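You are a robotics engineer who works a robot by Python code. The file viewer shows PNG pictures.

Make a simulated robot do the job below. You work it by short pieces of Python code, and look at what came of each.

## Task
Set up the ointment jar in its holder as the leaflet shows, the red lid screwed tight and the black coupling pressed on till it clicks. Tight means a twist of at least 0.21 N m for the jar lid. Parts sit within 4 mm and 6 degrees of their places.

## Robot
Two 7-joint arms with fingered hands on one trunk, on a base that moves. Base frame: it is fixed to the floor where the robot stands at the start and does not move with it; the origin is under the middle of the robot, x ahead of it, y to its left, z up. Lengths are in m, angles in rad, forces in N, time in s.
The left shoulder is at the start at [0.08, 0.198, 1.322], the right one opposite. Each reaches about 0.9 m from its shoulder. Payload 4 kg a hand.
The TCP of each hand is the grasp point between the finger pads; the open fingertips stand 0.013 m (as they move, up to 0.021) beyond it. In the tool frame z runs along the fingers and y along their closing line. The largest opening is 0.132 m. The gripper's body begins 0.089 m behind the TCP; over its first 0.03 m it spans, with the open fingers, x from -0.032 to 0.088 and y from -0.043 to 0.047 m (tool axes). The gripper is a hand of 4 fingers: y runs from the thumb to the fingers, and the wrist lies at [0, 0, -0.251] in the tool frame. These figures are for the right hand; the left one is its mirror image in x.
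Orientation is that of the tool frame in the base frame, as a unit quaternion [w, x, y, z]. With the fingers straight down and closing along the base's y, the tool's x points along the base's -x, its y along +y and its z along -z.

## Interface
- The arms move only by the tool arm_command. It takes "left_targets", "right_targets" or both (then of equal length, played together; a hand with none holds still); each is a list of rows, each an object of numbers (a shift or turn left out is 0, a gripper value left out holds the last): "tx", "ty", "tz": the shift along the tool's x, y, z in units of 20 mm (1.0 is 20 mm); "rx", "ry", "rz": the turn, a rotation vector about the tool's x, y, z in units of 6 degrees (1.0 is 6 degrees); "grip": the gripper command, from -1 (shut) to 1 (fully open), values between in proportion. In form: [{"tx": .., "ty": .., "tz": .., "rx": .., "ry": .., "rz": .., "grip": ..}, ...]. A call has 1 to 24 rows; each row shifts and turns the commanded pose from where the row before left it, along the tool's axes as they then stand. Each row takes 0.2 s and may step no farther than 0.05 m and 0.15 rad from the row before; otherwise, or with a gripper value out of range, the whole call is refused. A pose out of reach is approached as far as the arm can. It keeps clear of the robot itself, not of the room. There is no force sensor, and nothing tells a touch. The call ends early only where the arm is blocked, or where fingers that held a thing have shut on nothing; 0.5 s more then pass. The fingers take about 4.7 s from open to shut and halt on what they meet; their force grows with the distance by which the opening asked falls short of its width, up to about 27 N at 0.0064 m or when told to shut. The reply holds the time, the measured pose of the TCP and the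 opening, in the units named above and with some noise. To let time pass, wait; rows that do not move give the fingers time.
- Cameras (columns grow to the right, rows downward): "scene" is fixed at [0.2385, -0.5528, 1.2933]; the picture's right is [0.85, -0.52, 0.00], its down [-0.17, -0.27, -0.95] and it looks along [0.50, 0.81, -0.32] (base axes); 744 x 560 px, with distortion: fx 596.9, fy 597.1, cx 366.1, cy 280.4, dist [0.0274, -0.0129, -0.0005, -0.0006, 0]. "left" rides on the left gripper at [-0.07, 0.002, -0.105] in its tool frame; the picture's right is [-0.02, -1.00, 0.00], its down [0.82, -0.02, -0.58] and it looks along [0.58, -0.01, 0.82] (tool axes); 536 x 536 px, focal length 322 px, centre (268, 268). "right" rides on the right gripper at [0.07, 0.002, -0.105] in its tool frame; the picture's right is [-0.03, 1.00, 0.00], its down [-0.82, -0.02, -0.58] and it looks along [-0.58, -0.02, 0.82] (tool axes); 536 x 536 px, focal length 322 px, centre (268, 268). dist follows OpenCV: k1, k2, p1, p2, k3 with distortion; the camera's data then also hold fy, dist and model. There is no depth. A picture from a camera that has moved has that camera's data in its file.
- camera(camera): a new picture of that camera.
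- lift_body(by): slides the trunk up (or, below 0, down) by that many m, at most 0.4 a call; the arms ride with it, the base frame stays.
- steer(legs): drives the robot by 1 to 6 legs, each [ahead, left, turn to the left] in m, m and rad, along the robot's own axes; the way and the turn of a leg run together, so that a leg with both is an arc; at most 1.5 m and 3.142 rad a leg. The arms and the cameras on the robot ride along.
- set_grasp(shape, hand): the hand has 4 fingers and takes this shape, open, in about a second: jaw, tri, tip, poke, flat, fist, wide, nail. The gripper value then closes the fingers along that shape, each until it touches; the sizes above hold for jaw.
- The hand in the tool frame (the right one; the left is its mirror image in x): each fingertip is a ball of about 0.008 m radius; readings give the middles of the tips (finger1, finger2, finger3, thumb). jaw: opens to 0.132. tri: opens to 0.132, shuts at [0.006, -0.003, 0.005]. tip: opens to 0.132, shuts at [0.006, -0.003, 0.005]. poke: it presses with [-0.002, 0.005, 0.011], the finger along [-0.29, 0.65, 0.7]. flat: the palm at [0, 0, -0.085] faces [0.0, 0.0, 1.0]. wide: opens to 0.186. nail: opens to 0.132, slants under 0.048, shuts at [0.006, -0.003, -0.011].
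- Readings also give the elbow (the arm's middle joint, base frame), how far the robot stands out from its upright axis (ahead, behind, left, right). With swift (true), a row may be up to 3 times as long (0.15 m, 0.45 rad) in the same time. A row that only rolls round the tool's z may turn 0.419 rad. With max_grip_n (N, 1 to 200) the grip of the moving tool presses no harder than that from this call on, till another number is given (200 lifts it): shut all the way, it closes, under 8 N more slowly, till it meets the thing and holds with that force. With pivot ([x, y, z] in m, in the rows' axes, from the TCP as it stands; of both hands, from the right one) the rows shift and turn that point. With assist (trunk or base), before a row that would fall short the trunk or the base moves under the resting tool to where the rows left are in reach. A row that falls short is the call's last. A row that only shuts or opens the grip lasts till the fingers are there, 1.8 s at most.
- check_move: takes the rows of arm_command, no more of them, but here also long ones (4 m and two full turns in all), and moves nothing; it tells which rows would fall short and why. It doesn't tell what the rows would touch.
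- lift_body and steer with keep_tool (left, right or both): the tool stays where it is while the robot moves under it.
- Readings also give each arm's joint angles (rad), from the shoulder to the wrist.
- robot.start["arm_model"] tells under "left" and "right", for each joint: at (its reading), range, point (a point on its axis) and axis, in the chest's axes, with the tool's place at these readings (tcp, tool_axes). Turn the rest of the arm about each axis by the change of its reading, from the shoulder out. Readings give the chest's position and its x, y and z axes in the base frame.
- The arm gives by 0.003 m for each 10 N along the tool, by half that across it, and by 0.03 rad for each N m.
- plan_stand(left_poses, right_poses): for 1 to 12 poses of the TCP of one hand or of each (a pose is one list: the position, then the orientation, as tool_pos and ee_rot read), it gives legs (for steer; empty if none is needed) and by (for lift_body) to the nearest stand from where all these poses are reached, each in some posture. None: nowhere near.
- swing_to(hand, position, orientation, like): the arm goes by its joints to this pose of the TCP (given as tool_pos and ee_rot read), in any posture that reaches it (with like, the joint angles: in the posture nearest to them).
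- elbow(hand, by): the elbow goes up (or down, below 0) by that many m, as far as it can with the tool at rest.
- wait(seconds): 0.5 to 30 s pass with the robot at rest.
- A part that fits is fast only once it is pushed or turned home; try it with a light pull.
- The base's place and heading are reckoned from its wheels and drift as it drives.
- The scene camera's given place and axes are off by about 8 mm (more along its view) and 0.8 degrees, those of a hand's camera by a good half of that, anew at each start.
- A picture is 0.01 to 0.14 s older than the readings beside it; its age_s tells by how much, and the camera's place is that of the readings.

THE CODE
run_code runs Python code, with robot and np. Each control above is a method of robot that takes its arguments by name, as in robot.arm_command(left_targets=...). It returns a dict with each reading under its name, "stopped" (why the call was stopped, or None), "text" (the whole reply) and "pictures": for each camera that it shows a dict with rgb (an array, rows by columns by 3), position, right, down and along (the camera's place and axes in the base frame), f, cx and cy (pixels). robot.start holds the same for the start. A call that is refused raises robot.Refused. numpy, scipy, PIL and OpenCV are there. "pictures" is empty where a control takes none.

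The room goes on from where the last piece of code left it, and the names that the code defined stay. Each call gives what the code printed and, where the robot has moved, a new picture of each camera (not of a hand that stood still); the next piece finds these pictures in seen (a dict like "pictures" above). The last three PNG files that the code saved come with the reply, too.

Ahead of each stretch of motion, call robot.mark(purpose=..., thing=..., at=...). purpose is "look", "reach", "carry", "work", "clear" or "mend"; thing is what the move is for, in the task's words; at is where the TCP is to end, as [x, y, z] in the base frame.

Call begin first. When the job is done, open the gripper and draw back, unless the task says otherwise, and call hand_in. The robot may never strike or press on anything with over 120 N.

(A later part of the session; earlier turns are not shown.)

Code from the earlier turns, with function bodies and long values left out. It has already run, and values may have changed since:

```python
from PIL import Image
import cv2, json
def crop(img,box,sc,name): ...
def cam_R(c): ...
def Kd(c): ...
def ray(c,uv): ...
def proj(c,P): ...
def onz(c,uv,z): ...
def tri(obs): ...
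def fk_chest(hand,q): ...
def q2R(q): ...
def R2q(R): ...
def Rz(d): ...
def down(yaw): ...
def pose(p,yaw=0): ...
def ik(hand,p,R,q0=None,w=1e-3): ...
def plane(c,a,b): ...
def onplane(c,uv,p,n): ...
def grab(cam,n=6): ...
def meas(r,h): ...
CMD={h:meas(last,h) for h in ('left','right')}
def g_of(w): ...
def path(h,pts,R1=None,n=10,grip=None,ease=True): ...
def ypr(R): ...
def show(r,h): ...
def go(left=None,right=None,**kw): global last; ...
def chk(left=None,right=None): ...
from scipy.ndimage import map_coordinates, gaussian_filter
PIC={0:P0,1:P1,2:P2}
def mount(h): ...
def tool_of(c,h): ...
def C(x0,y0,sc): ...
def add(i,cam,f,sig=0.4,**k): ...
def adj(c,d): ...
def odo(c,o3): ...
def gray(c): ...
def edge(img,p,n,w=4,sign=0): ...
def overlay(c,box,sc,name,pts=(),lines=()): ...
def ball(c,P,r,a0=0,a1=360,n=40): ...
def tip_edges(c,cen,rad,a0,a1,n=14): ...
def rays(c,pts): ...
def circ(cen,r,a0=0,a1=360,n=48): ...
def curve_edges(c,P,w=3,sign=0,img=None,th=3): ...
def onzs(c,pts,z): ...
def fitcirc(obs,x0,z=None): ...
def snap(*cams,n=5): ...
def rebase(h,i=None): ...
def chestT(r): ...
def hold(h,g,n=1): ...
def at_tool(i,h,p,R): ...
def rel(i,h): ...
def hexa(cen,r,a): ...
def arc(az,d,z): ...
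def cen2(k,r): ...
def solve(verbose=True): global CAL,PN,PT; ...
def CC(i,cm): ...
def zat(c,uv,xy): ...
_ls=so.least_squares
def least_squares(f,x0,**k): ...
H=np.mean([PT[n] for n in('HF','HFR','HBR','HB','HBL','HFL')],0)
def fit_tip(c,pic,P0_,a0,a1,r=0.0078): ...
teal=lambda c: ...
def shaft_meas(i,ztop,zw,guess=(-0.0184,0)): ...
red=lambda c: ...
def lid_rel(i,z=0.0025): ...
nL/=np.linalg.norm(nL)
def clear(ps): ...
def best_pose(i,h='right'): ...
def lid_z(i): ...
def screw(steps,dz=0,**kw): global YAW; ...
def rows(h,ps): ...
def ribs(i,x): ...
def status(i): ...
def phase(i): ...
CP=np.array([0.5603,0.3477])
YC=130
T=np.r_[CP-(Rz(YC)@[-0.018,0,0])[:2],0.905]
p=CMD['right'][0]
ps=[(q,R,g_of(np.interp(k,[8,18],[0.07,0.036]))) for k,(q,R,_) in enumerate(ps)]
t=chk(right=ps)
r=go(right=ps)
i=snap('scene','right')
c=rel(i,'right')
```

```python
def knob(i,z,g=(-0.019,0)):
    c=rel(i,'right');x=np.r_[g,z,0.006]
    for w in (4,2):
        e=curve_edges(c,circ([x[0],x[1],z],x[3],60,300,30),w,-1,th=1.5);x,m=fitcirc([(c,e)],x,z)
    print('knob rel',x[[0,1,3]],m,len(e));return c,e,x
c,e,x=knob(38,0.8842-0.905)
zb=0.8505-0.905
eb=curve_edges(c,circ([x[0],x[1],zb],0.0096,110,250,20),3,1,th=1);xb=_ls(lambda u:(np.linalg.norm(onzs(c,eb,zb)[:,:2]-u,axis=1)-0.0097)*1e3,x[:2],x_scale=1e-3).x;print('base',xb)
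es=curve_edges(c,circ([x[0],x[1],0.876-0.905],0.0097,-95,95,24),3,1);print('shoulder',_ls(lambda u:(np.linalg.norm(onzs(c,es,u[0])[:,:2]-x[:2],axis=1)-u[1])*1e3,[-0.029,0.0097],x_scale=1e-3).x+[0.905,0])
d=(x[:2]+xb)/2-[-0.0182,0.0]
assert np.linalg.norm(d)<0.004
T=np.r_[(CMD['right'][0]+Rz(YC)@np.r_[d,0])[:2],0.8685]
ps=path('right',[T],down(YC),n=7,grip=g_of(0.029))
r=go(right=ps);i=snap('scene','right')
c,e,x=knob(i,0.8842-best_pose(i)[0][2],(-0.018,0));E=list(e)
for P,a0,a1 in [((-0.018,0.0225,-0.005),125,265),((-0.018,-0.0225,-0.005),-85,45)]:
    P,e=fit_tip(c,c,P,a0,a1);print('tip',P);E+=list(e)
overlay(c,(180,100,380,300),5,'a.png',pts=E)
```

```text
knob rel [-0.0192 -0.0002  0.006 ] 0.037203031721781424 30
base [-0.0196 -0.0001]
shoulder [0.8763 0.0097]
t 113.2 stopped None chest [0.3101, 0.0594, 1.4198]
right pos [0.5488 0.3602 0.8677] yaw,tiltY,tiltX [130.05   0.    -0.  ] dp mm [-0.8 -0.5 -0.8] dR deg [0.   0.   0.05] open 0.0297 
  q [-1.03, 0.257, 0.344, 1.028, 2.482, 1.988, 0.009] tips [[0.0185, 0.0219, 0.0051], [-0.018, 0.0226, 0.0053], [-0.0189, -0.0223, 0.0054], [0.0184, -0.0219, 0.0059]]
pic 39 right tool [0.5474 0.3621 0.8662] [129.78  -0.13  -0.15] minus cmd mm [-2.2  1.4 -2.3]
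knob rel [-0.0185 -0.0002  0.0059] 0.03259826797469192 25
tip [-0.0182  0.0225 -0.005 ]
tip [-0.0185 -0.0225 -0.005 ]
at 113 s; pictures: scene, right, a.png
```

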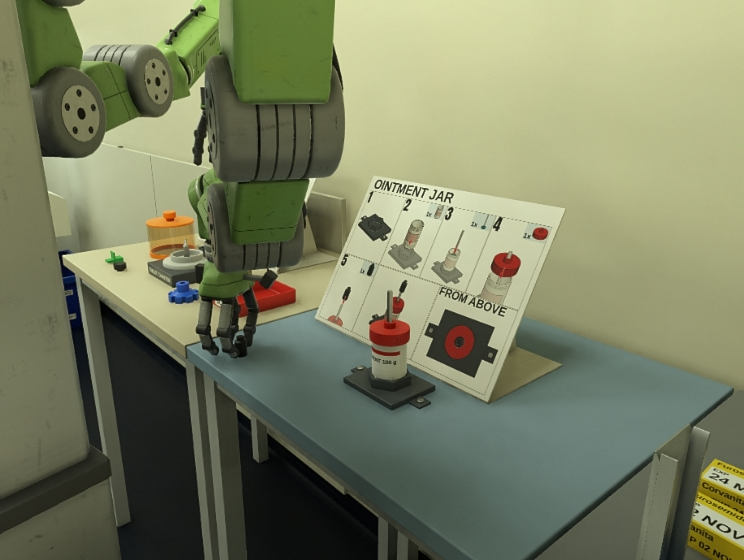

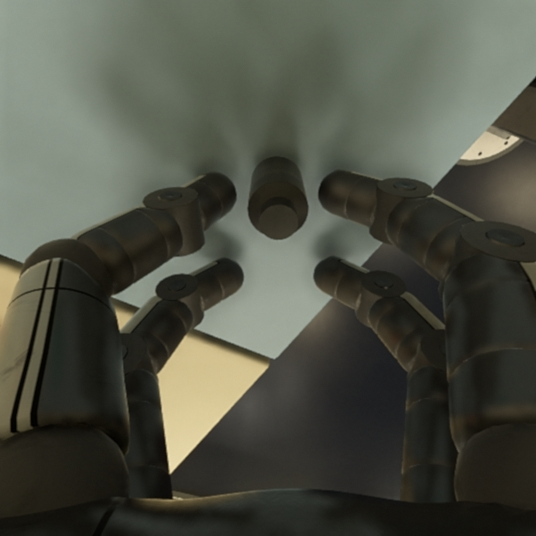

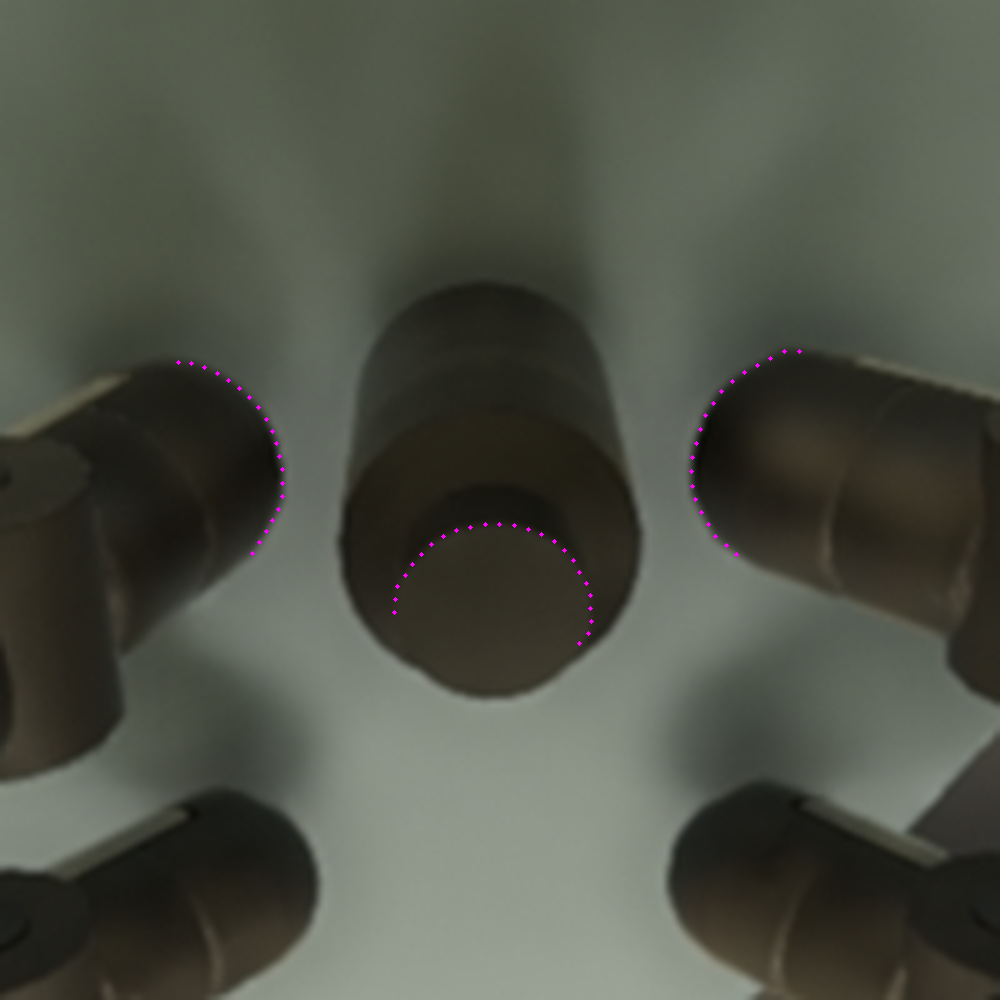

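```python
r=go(right=hold('right',-1),max_grip_n=16);i=snap('scene','right')
ZK=0.8842-0.8672
c,e,x=knob(i,ZK,(-0.018,0));E=list(e)
def cbase(i,x):
    c=rel(i,'right');zb=ZK-0.0337
    eb=curve_edges(c,circ([x[0],x[1],zb],0.0096,115,245,20),3,1,th=1);xb=_ls(lambda u:(np.linalg.norm(onzs(c,eb,zb)[:,:2]-u,axis=1)-0.0097)*1e3,x[:2],x_scale=1e-3,loss='cauchy',f_scale=0.3).x;print('base rel',xb);return eb,xb
cbase(39,x);eb,xb=cbase(i,x)
overlay(c,(180,100,380,300),5,'a.png',pts=E+list(eb))
```

```text
t 115.5 stopped None chest [0.3101, 0.0593, 1.4198]
right pos [0.5487 0.3602 0.8677] yaw,tiltY,tiltX [130.05   0.    -0.  ] dp mm [-0.9 -0.5 -0.8] dR deg [0.   0.   0.05] open 0.0088 
  q [-1.03, 0.255, 0.344, 1.028, 2.484, 1.988, 0.009] tips [[0.0173, 0.0163, 0.0042], [-0.0175, 0.0059, 0.0052], [-0.0179, -0.0045, 0.0043], [0.0193, -0.013, 0.004]]
pic 40 right tool [0.5474 0.3621 0.8663] [129.8   -0.14  -0.1 ] minus cmd mm [-2.2  1.4 -2.2]
knob rel [-0.0171  0.0013  0.006 ] 0.051544951087237764 24
base rel [-0.018   0.0005]
base rel [-0.0178  0.0015]
at 116 s; pictures: scene, right, a.png
```

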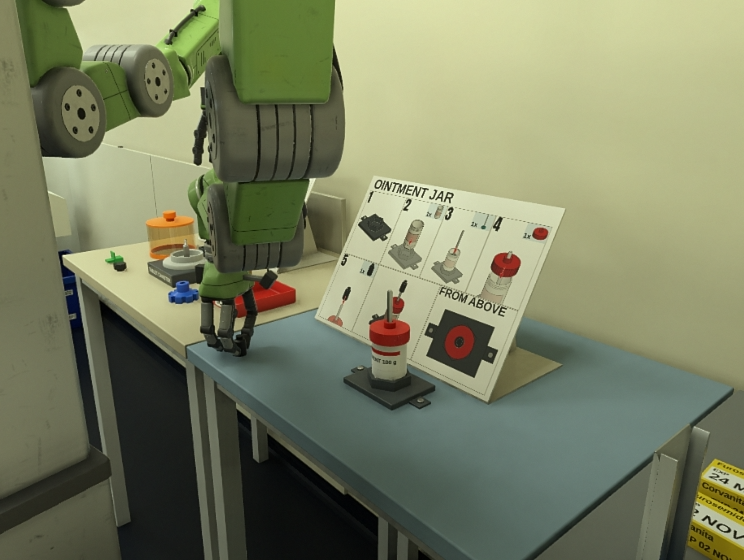

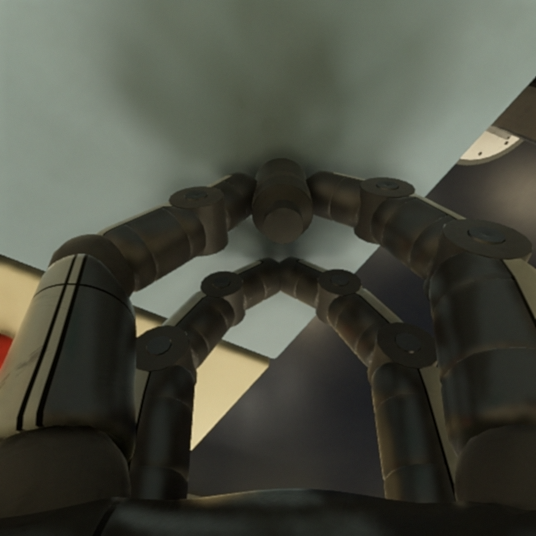

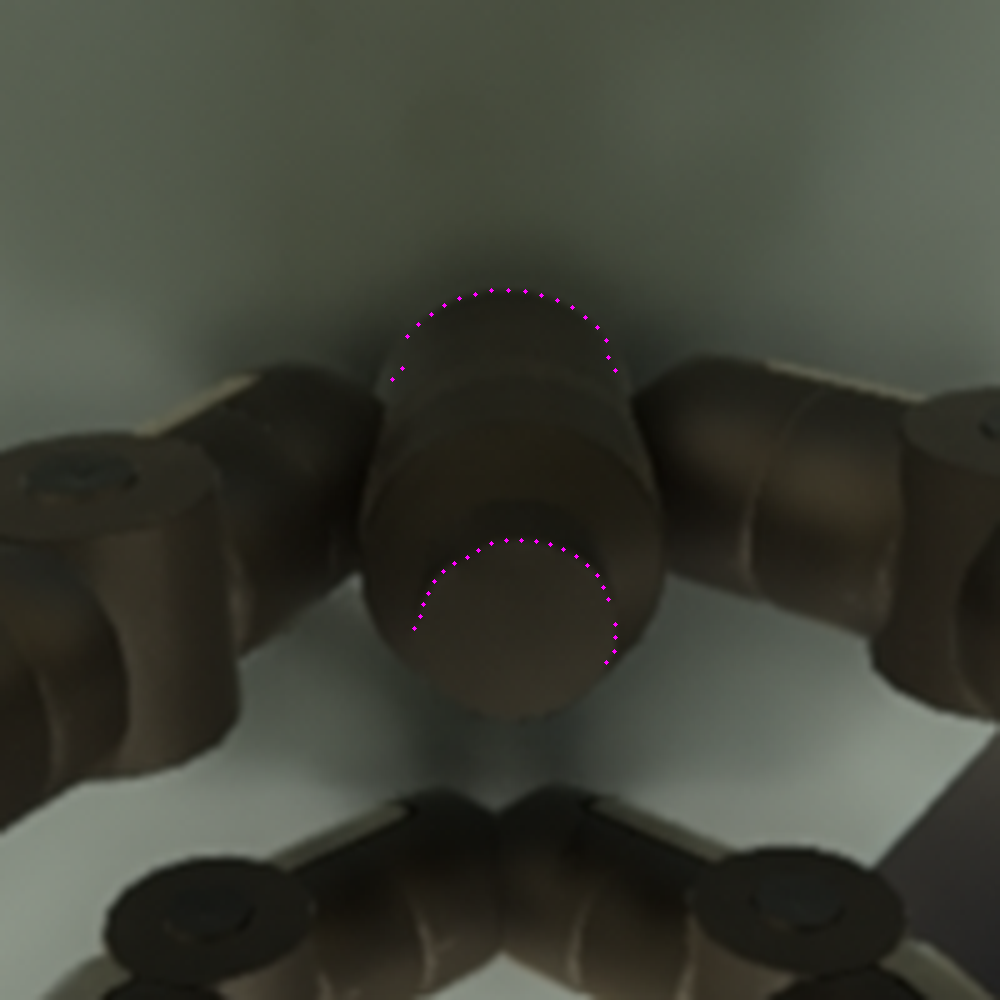

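```python
SHF=np.array([0.710,0.123])
T=np.r_[SHF-(Rz(YC)@[-0.0178,0.0013,0])[:2],1.054]
p=CMD['right'][0]
ps=path('right',[p+[0,0,0.025],(0.585,0.315,0.975),(0.65,0.215,1.045),(T[0]-0.01,T[1]+0.018,1.056),T],down(YC),n=20)
t=chk(right=ps);assert t.startswith('every')
robot.mark(purpose="carry",thing="black coupling",at=[T[0],T[1],1.01])
r=go(right=ps);i=snap('scene','right')
c,e,x=knob(i,ZK,(-0.0172,0.0013));eb,xb=cbase(i,x)
overlay(c,(215,100,345,260),7,'a.png',pts=list(e)+list(eb),lines=[proj(c,circ([*xb,1.0056-best_pose(i)[0][2]],0.0025))])
crop(PIC[i]['scene']['rgb'],(345,225,435,335),10,'b.png')
```

```text
every row is in reach
right fingertips at the last pose, as now bent (base frame): [[0.698, 0.114, 1.05], [0.682, 0.148, 1.049], [0.69, 0.154, 1.049], [0.72, 0.132, 1.05]]
t 120.0 stopped None chest [0.3117, 0.0567, 1.4196]
right pos [0.6976 0.1376 1.0527] yaw,tiltY,tiltX [130.05   0.    -0.  ] dp mm [-2.   0.1 -1.3] dR deg [0.   0.   0.05] open 0.0088 
  q [-0.44, -0.6, 1.459, 1.185, 1.922, 2.779, -1.145] tips [[0.0173, 0.0163, 0.0042], [-0.0175, 0.0059, 0.0052], [-0.0179, -0.0045, 0.0043], [0.0193, -0.013, 0.004]]
pic 41 right tool [0.6963 0.1389 1.0532] [129.94  -0.08   0.07] minus cmd mm [-3.2  1.4 -0.8]
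knob rel [-0.0171  0.0013  0.0061] 0.030360434506016346 28
base rel [-0.0177  0.0015]
at 120 s; pictures: scene, right, a.png, b.png
```

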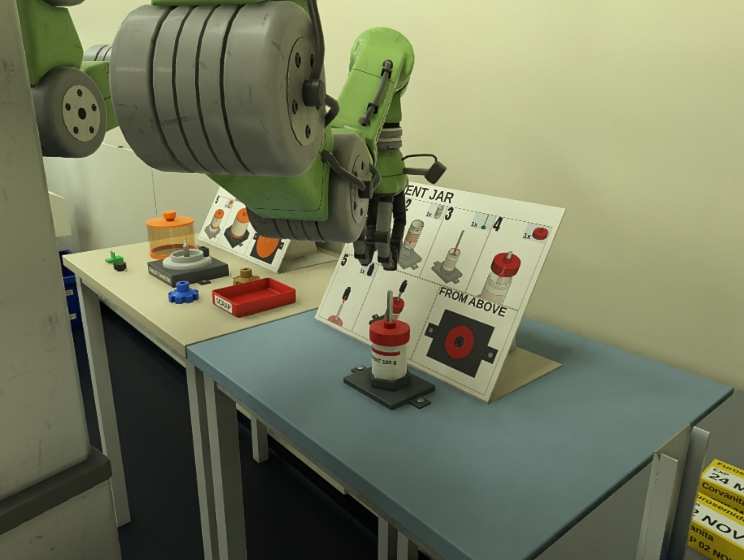

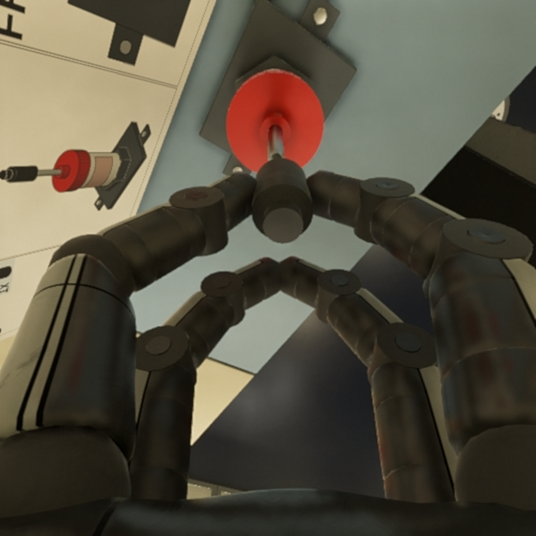

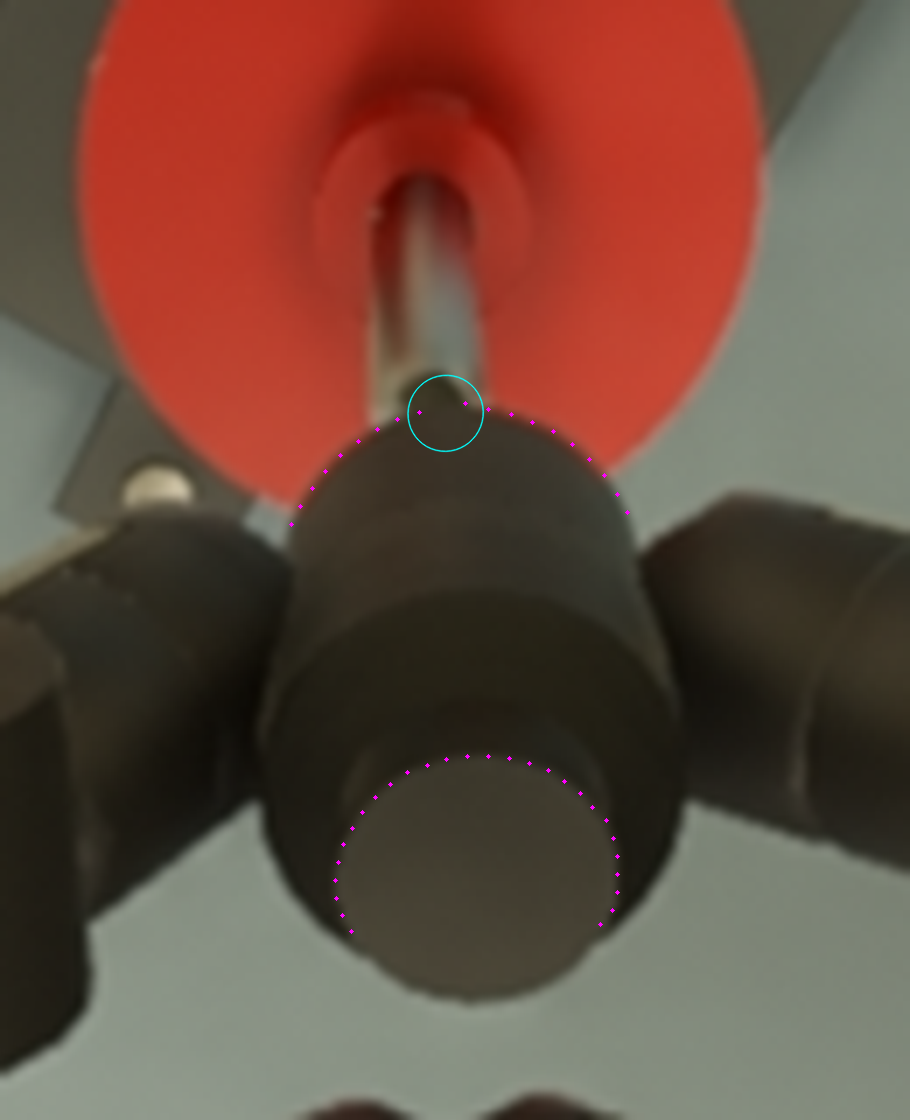

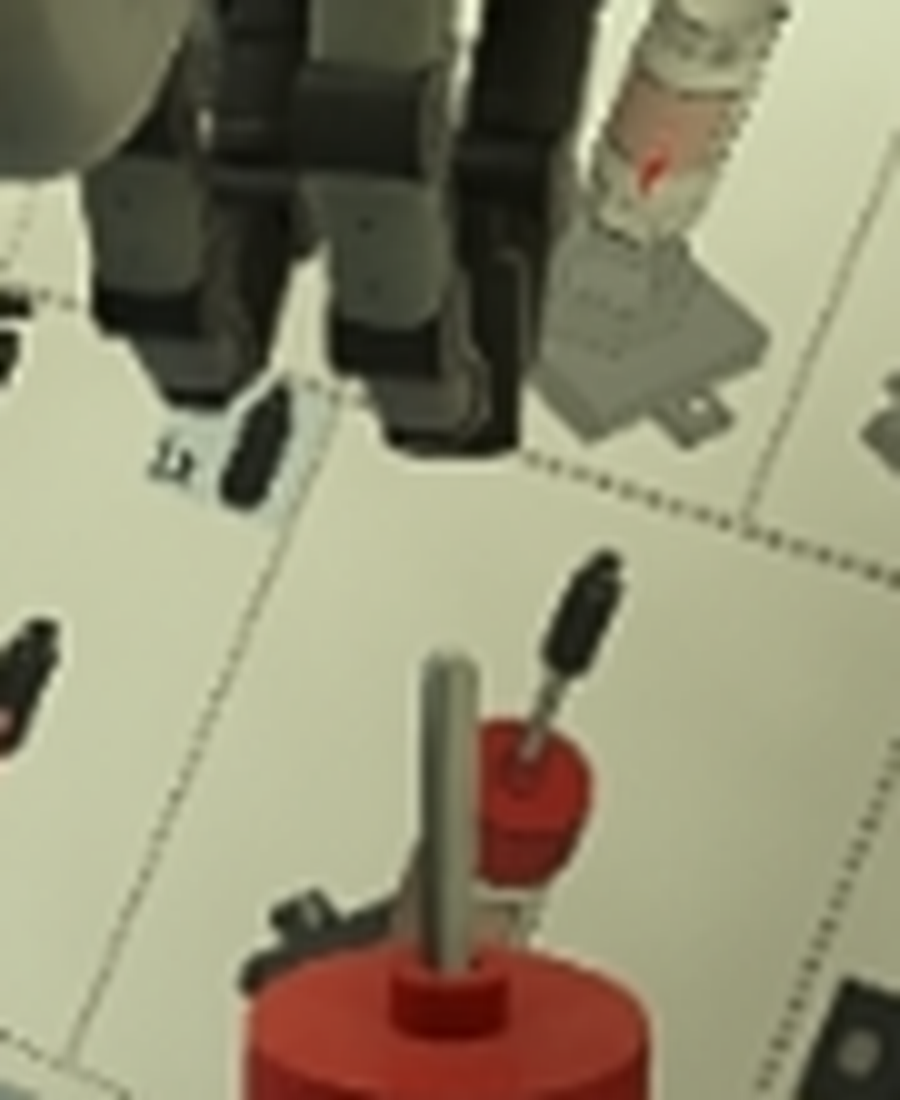

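```python
def lid_far(i,g=(-0.0177,0.001)):
    c=rel(i,'right');z=0.9487-best_pose(i)[0][2];x=np.r_[g,z,0.0297]
    for w in (4,2):
        e=np.vstack([curve_edges(c,circ([x[0],x[1],z],0.0297,a,a+75,16),w,-1,red(c)) for a in(55,230)]);x,m=fitcirc([(c,e)],x,z)
    print('lid rel',x[[0,1,3]],m);return x
l41=lid_far(41);tip41=onz(rel(41,'right'),C(215,100,7)(431,411),1.0056-1.053);print('tip',tip41)
p=CMD['right'][0]+Rz(YC)@np.array([-0.0001,-0.0016,0])
ps=path('right',[p-[0,0,0.008],np.r_[p[:2],1.0255]],down(YC),n=6)
r=go(right=ps);i=snap('scene','right')
c,e,x=knob(i,ZK,(-0.0172,0.0013));eb,xb=cbase(i,x);l=lid_far(i);print('tip now',tip41[:2]+l[:2]-l41[:2])
overlay(c,(215,100,345,260),7,'a.png',lines=[proj(c,circ([*xb,0.957-best_pose(i)[0][2]],0.004))])
crop(PIC[i]['scene']['rgb'],(345,225,435,335),10,'b.png')
```

```text
lid rel [-0.0185  0.0008  0.0296] 0.03890589075448807
tip [-0.0179  0.0006 -0.0474]
t 121.6 stopped None chest [0.3118, 0.0569, 1.4196]
right pos [0.6993 0.1403 1.0248] yaw,tiltY,tiltX [130.05   0.    -0.  ] dp mm [-1.5  1.9 -0.7] dR deg [0.   0.   0.05] open 0.0088 
  q [-0.442, -0.536, 1.297, 1.253, 1.995, 2.697, -1.07] tips [[0.0173, 0.0163, 0.0042], [-0.0175, 0.0059, 0.0052], [-0.0179, -0.0045, 0.0043], [0.0193, -0.013, 0.004]]
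pic 42 right tool [0.6983 0.1412 1.0243] [129.88  -0.19  -0.05] minus cmd mm [-2.6  2.8 -1.2]
knob rel [-0.0171  0.0013  0.0061] 0.025090934469805103 28
base rel [-0.0177  0.0015]
lid rel [-0.0189  0.0039  0.0295] 0.053932773477583656
tip now [-0.0182  0.0037]
at 122 s; pictures: scene, right, a.png, b.png
```

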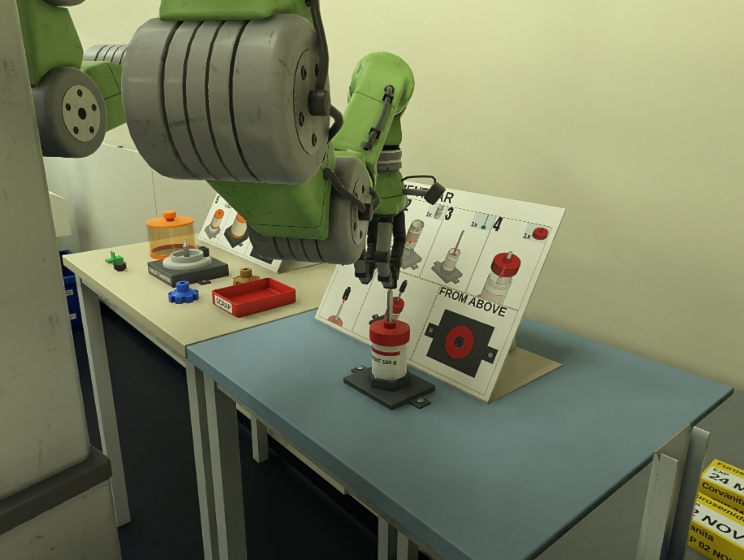

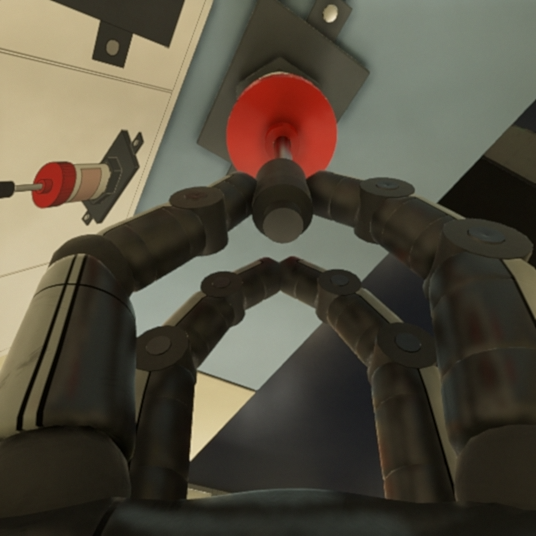

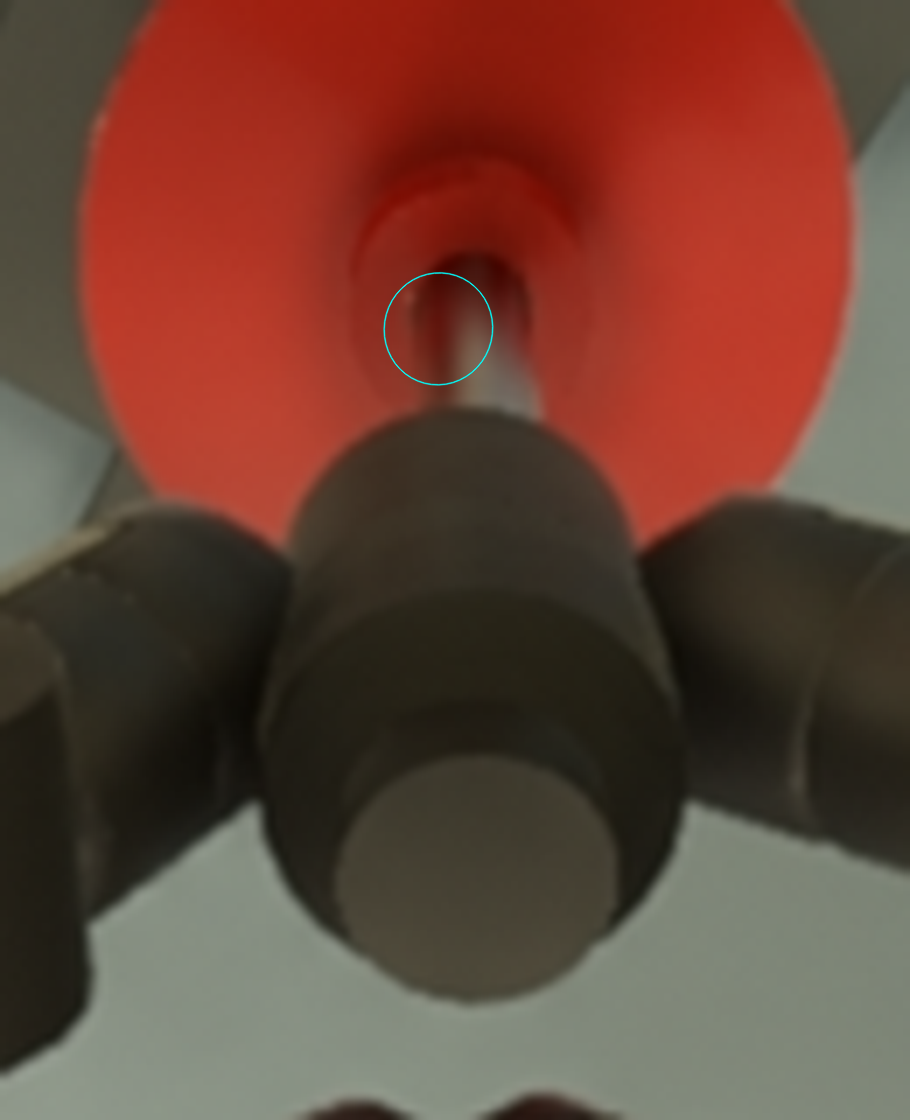

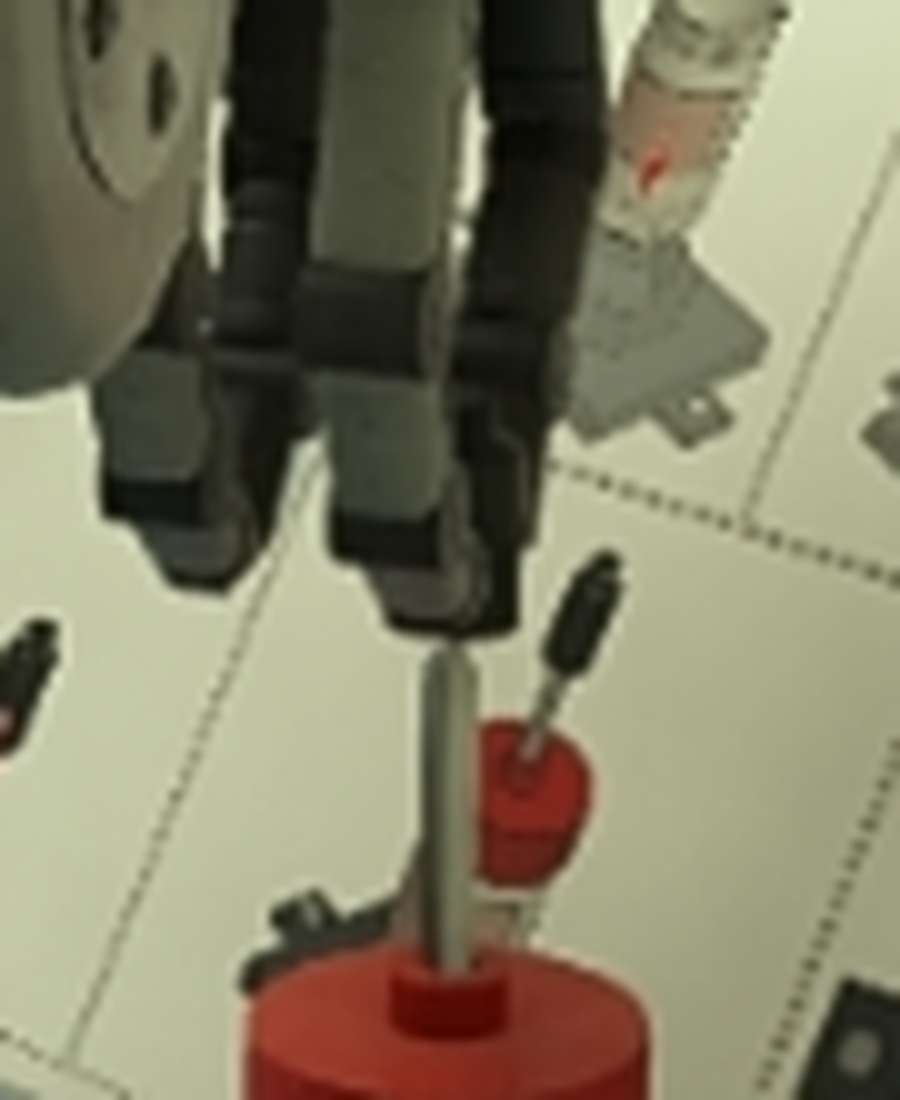

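```python
def cstat(i):
    c,e,x=knob(i,ZK,(-0.0172,0.0013));eb,xb=cbase(i,x);l=lid_far(i);t=tip41[:2]+l[:2]-l41[:2];print('tip now',t,'err',t-xb)
    overlay(c,(215,100,345,260),7,'a.png',lines=[proj(c,circ([*xb,0.957-best_pose(i)[0][2]],0.004)),proj(c,circ([-0.0171,0.0013,ZK],0.0061))])
    crop(PIC[i]['scene']['rgb'],(345,225,435,335),10,'b.png');return t-xb
p=CMD['right'][0]+Rz(YC)@np.array([-0.0005,0.0018,0])
r=go(right=[(p-[0,0,0.0005],down(YC),None),(p-[0,0,0.0015],down(YC),None)]);i=snap('scene','right');err=cstat(i)
```

```text
t 122.3 stopped None chest [0.3118, 0.0568, 1.4196]
right pos [0.6987 0.1374 1.0246] yaw,tiltY,tiltX [130.05   0.    -0.  ] dp mm [-1.1  0.5  0.6] dR deg [0.   0.   0.05] open 0.0088 
  q [-0.438, -0.545, 1.293, 1.265, 1.997, 2.693, -1.07] tips [[0.0173, 0.0163, 0.0042], [-0.0175, 0.0059, 0.0052], [-0.0179, -0.0045, 0.0043], [0.0193, -0.013, 0.004]]
pic 43 right tool [0.697  0.1388 1.0241] [130.04  -0.03   0.02] minus cmd mm [-2.8  1.9  0.1]
knob rel [-0.0171  0.0013  0.0061] 0.017074867999497534 28
base rel [-0.0177  0.0015]
lid rel [-0.0178  0.0017  0.0296] 0.03472779963299179
tip now [-0.0172  0.0015] err [ 0.0005 -0.    ]
at 122 s; pictures: scene, a.png, b.png
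```

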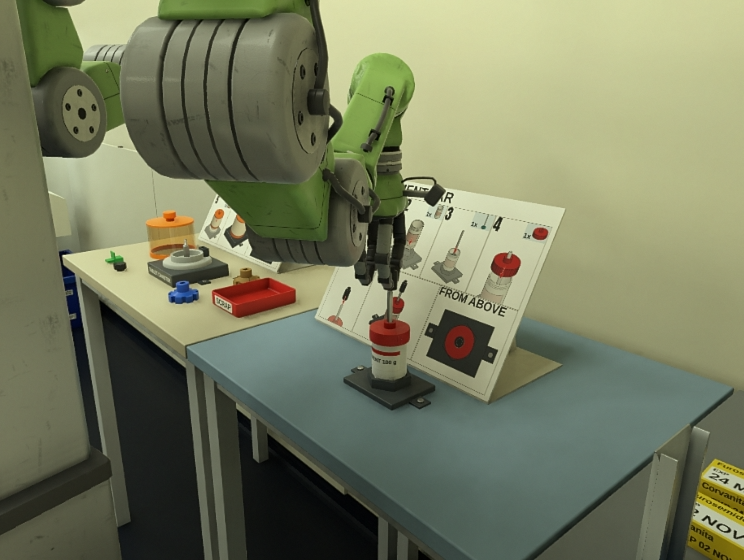

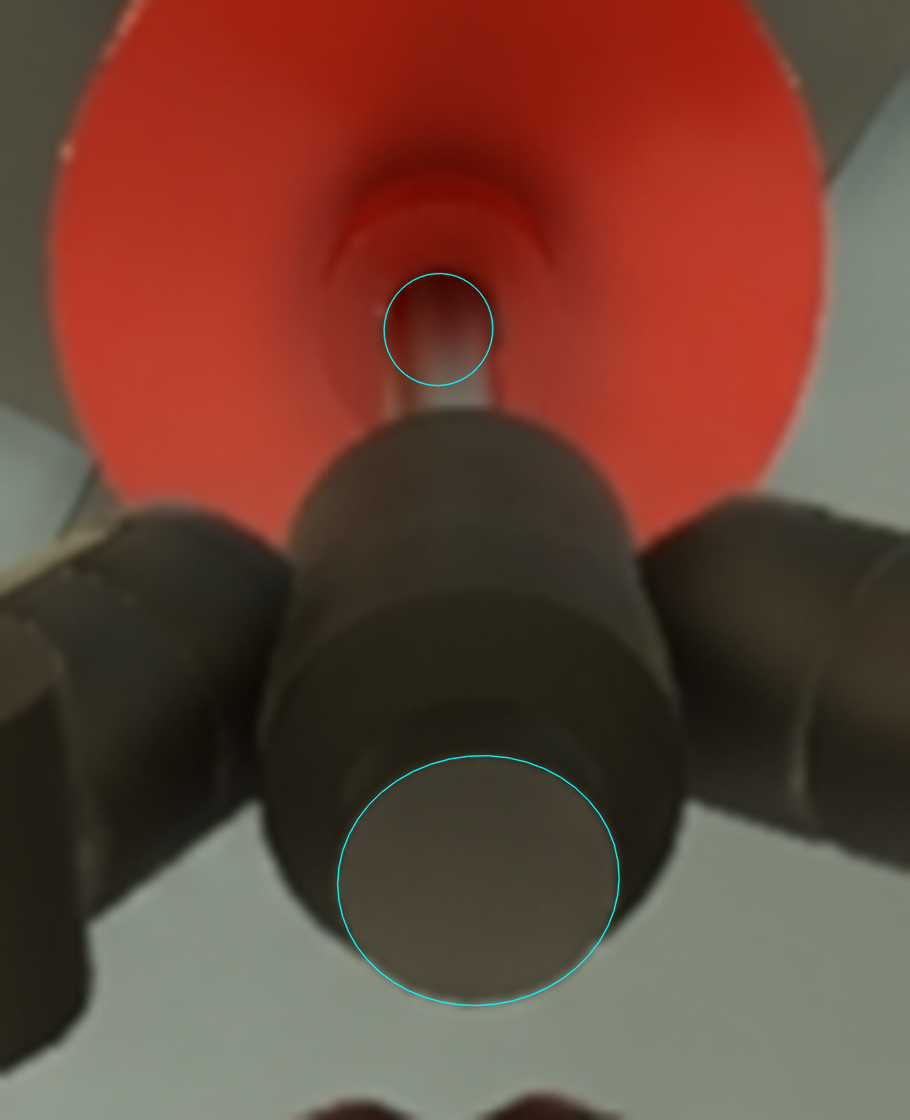

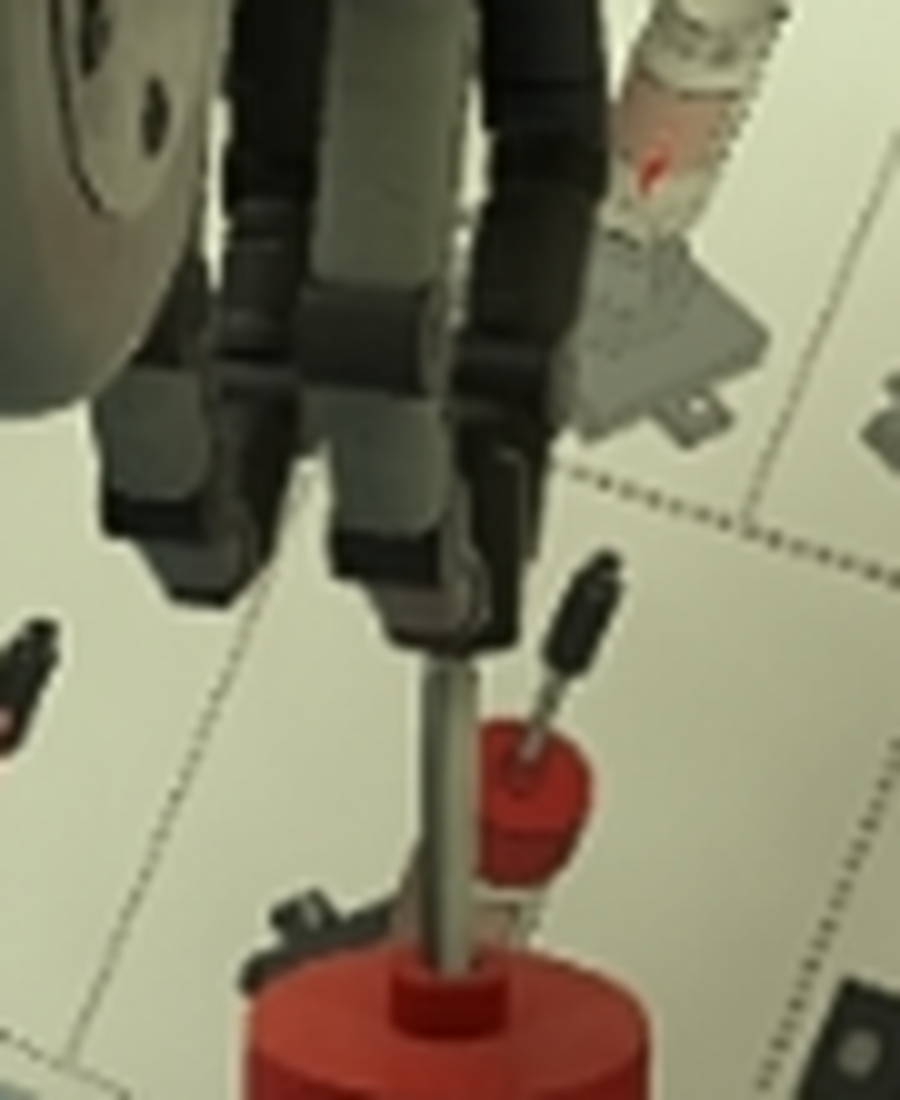

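```python
p=CMD['right'][0]
ps=[(np.r_[p[:2],z],down(YC),None) for z in (1.022,1.020,1.018,1.016,1.014)]
r=go(right=ps);i=snap('scene','right');err=cstat(i)
ex=(PT['dR']-PT['dL']);ex/=np.linalg.norm(ex);ey=np.cross(nL,ex);ey*=np.sign(ey[2])
def rect(c,u0,u1,v0,v1,res=0.00015):
    U,V=np.meshgrid(np.arange(u0,u1,res),np.arange(v1,v0,-res));P=PT['dC']+U[...,None]*ex+V[...,None]*ey
    uv=(proj(c,P.reshape(-1,3))-0.5).reshape(*U.shape,2).astype(np.float32)
    return cv2.remap(c['rgb'],uv[...,0],uv[...,1],cv2.INTER_CUBIC)
Image.fromarray(np.hstack([rect(CC(16,'right'),-0.21,-0.11,-0.06,0.09),rect(CC(12,'right'),-0.32,-0.24,-0.06,0.09)])).save('c.png')
```

```text
t 123.6 stopped None chest [0.3113, 0.0568, 1.4197]
right pos [0.6997 0.1378 1.0158] yaw,tiltY,tiltX [130.05  -0.1   -0.05] dp mm [-0.1  0.9  1.8] dR deg [-0.05 -0.1   0.05] open 0.0088 
  q [-0.438, -0.525, 1.243, 1.285, 2.023, 2.662, -1.044] tips [[0.0173, 0.0163, 0.0042], [-0.0175, 0.0059, 0.0052], [-0.0179, -0.0045, 0.0043], [0.0193, -0.013, 0.004]]
pic 44 right tool [0.6979 0.1388 1.0129] [129.86  -0.18  -0.21] minus cmd mm [-1.9  1.9 -1.1]
knob rel [-0.0176  0.0013  0.0061] 0.02903594048331553 29
base rel [-0.0172  0.0015]
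lid rel [-0.0178  0.0019  0.0295] 0.0467157355738667
tip now [-0.0172  0.0017] err [0.0001 0.0002]
at 124 s; pictures: scene, right, a.png, b.png, c.png
```

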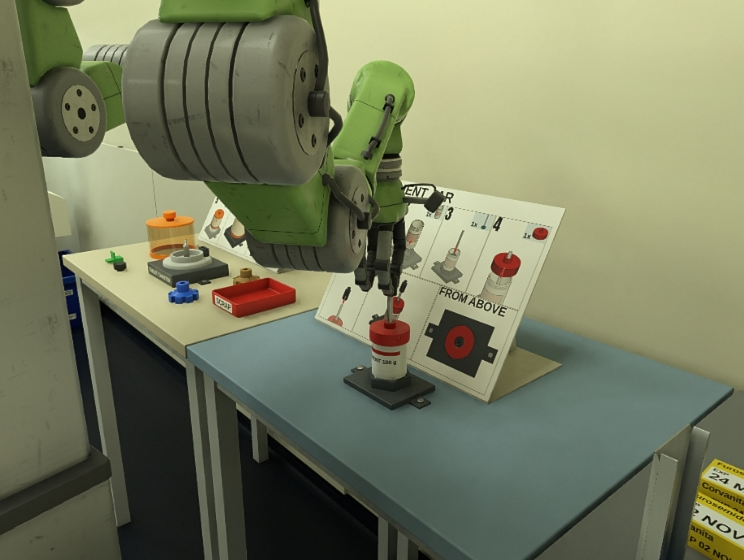

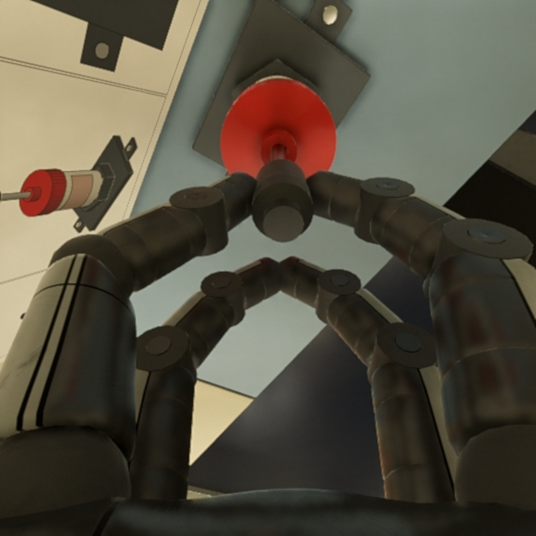

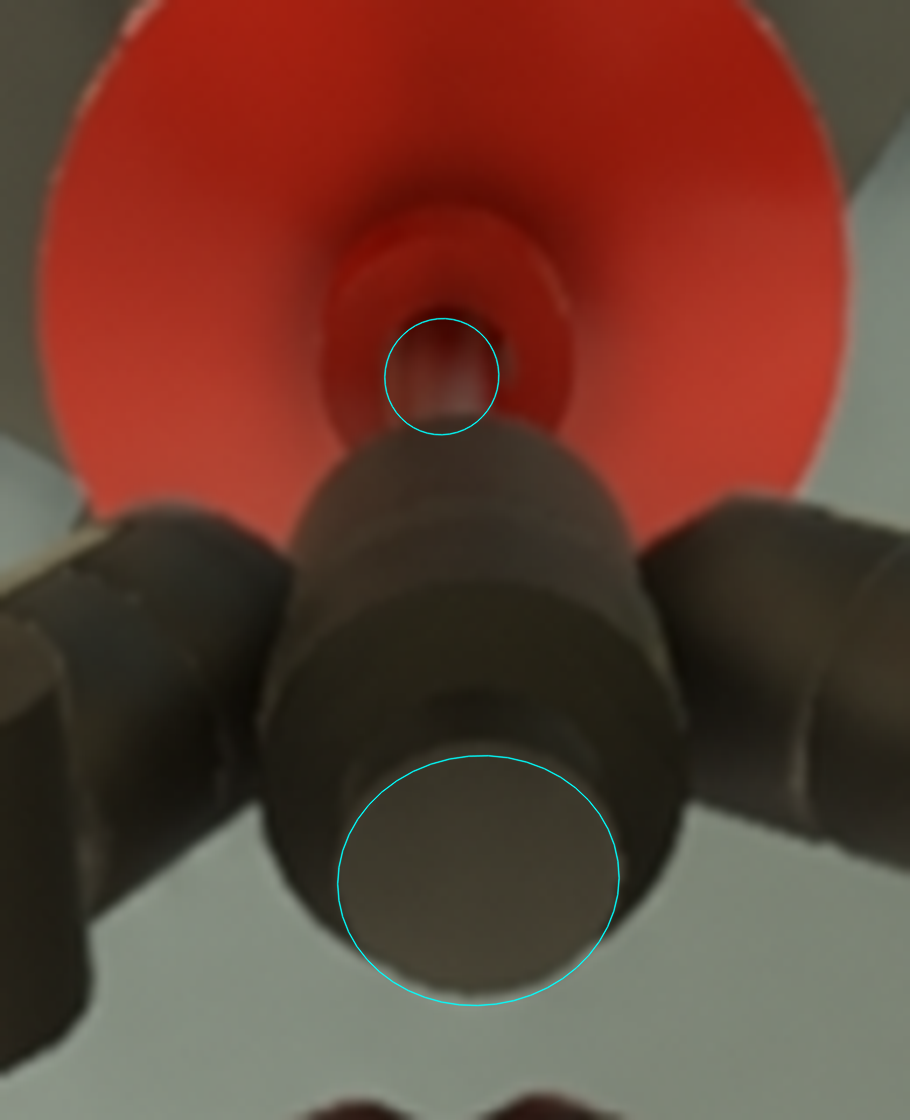

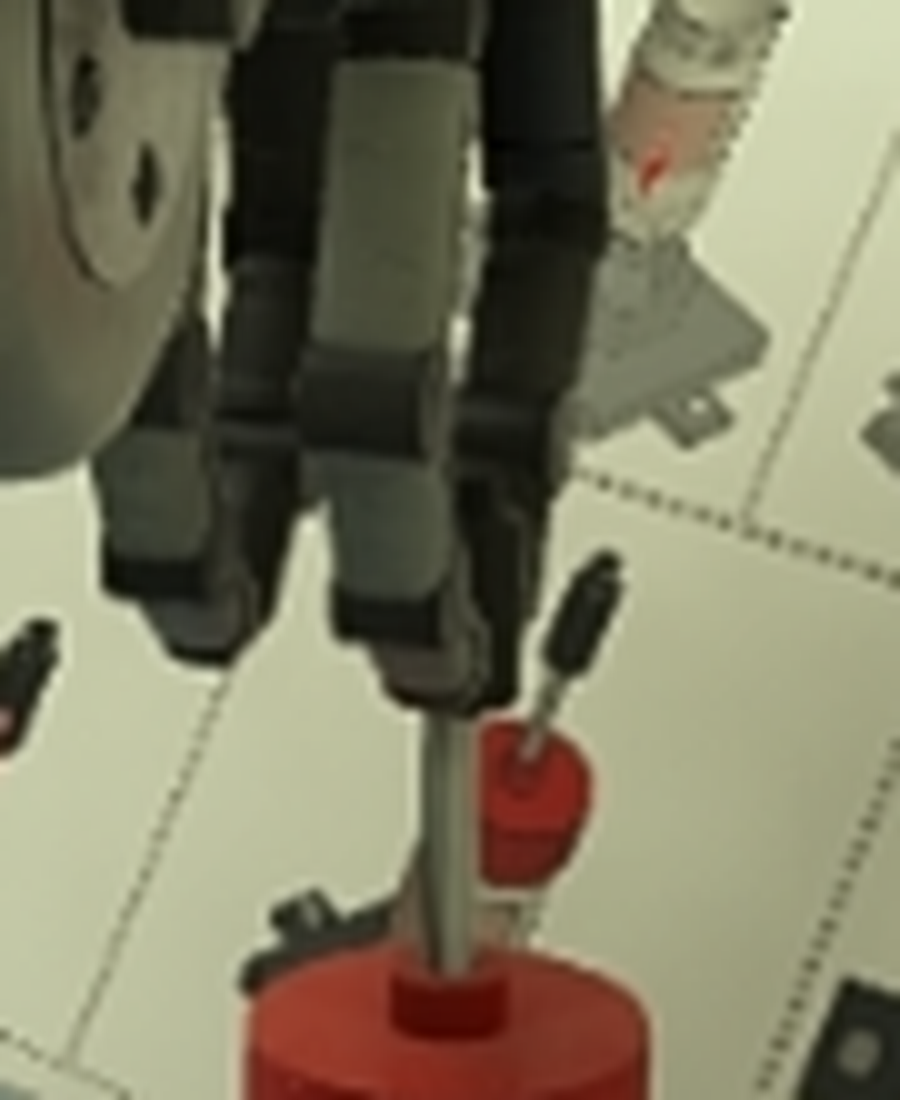

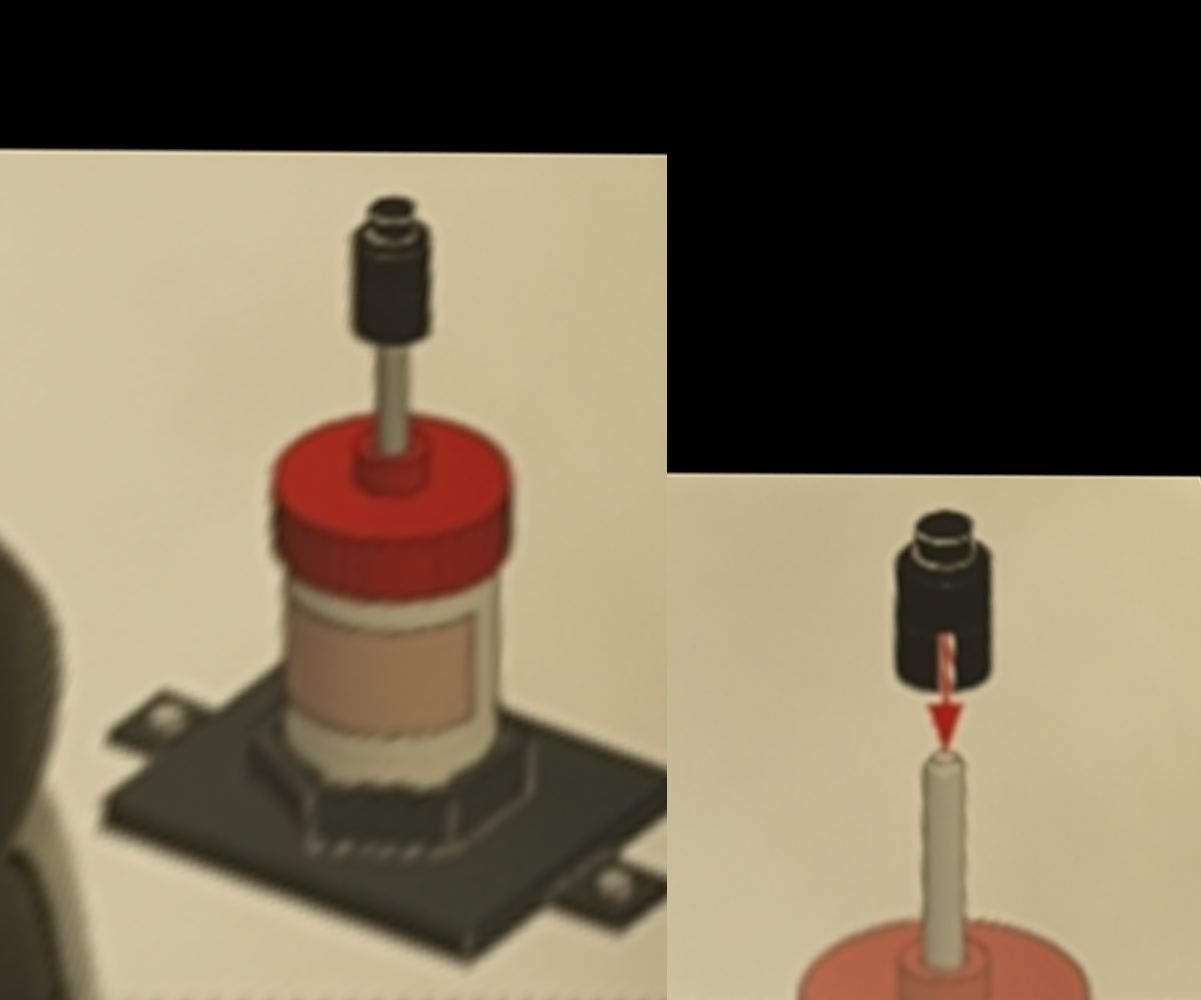

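```python
def cz(i):
    Sc=CC(i,'scene');img=gaussian_filter(gray(Sc),0.4);zs=[]
    for u in (393.5,394.5,395.5):
        q,g=edge(img,(u,np.clip(proj(Sc,[*H[:2],best_pose(i)[0][2]-0.0165])[0][1]+1.5,0,300)),(0,1),2.5,1);zs.append(round(q[1],2))
    print('coupling edge rows',zs)
def lid_depth(i):
    c=rel(i,'right');z=0.9487-best_pose(i)[0][2];x=lid_far(i);zz=c['position'][2]-(c['position'][2]-z)*0.02955/x[3];print('tcp z by lid size',round(0.9487-zz,4))
cz(43);cz(44)
robot.mark(purpose="work",thing="black coupling",at=[p[0],p[1],1.007])
ps=[(np.r_[p[:2],z],down(YC),-1) for z in (1.013,1.011,1.009,1.007,1.005,1.003,1.001)]
r=go(right=ps,max_grip_n=27);i=snap('scene','right');err=cstat(i);cz(i)
for k in (43,44,i): lid_depth(k)
```

```text
coupling edge rows [np.float64(290.33), np.float64(290.13), np.float64(290.03)]
coupling edge rows [np.float64(296.02), np.float64(295.82), np.float64(295.72)]
t 125.2 stopped None chest [0.3105, 0.0582, 1.4202]
right pos [0.6992 0.1384 1.0055] yaw,tiltY,tiltX [130.05  -0.46  -0.09] dp mm [-0.6  1.5  4.5] dR deg [-0.09 -0.46  0.05] open 0.0089 
  q [-0.442, -0.506, 1.189, 1.307, 2.049, 2.625, -1.011] tips [[0.0173, 0.0163, 0.0042], [-0.0181, 0.0049, 0.0048], [-0.0188, -0.0031, 0.0038], [0.0193, -0.013, 0.004]]
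pic 45 right tool [0.6956 0.1394 1.0051] [129.82  -0.48  -0.09] minus cmd mm [-4.2  2.5  4.1]
knob rel [-0.0167  0.0013  0.0062] 0.0270224674448101 28
base rel [-0.0169  0.0015]
lid rel [-0.0179  0.0026  0.0295] 0.043205600308328374
tip now [-0.0173  0.0024] err [-0.0004  0.0008]
coupling edge rows [np.float64(301.8), np.float64(301.6), np.float64(301.2)]
lid rel [-0.0178  0.0017  0.0296] 0.03472779963299179
tcp z by lid size 1.0239
lid rel [-0.0178  0.0019  0.0295] 0.0467157355738667
tcp z by lid size 1.0148
lid rel [-0.0179  0.0026  0.0295] 0.043205600308328374
tcp z by lid size 1.0057
at 125 s; pictures: scene, right, a.png, b.png
```

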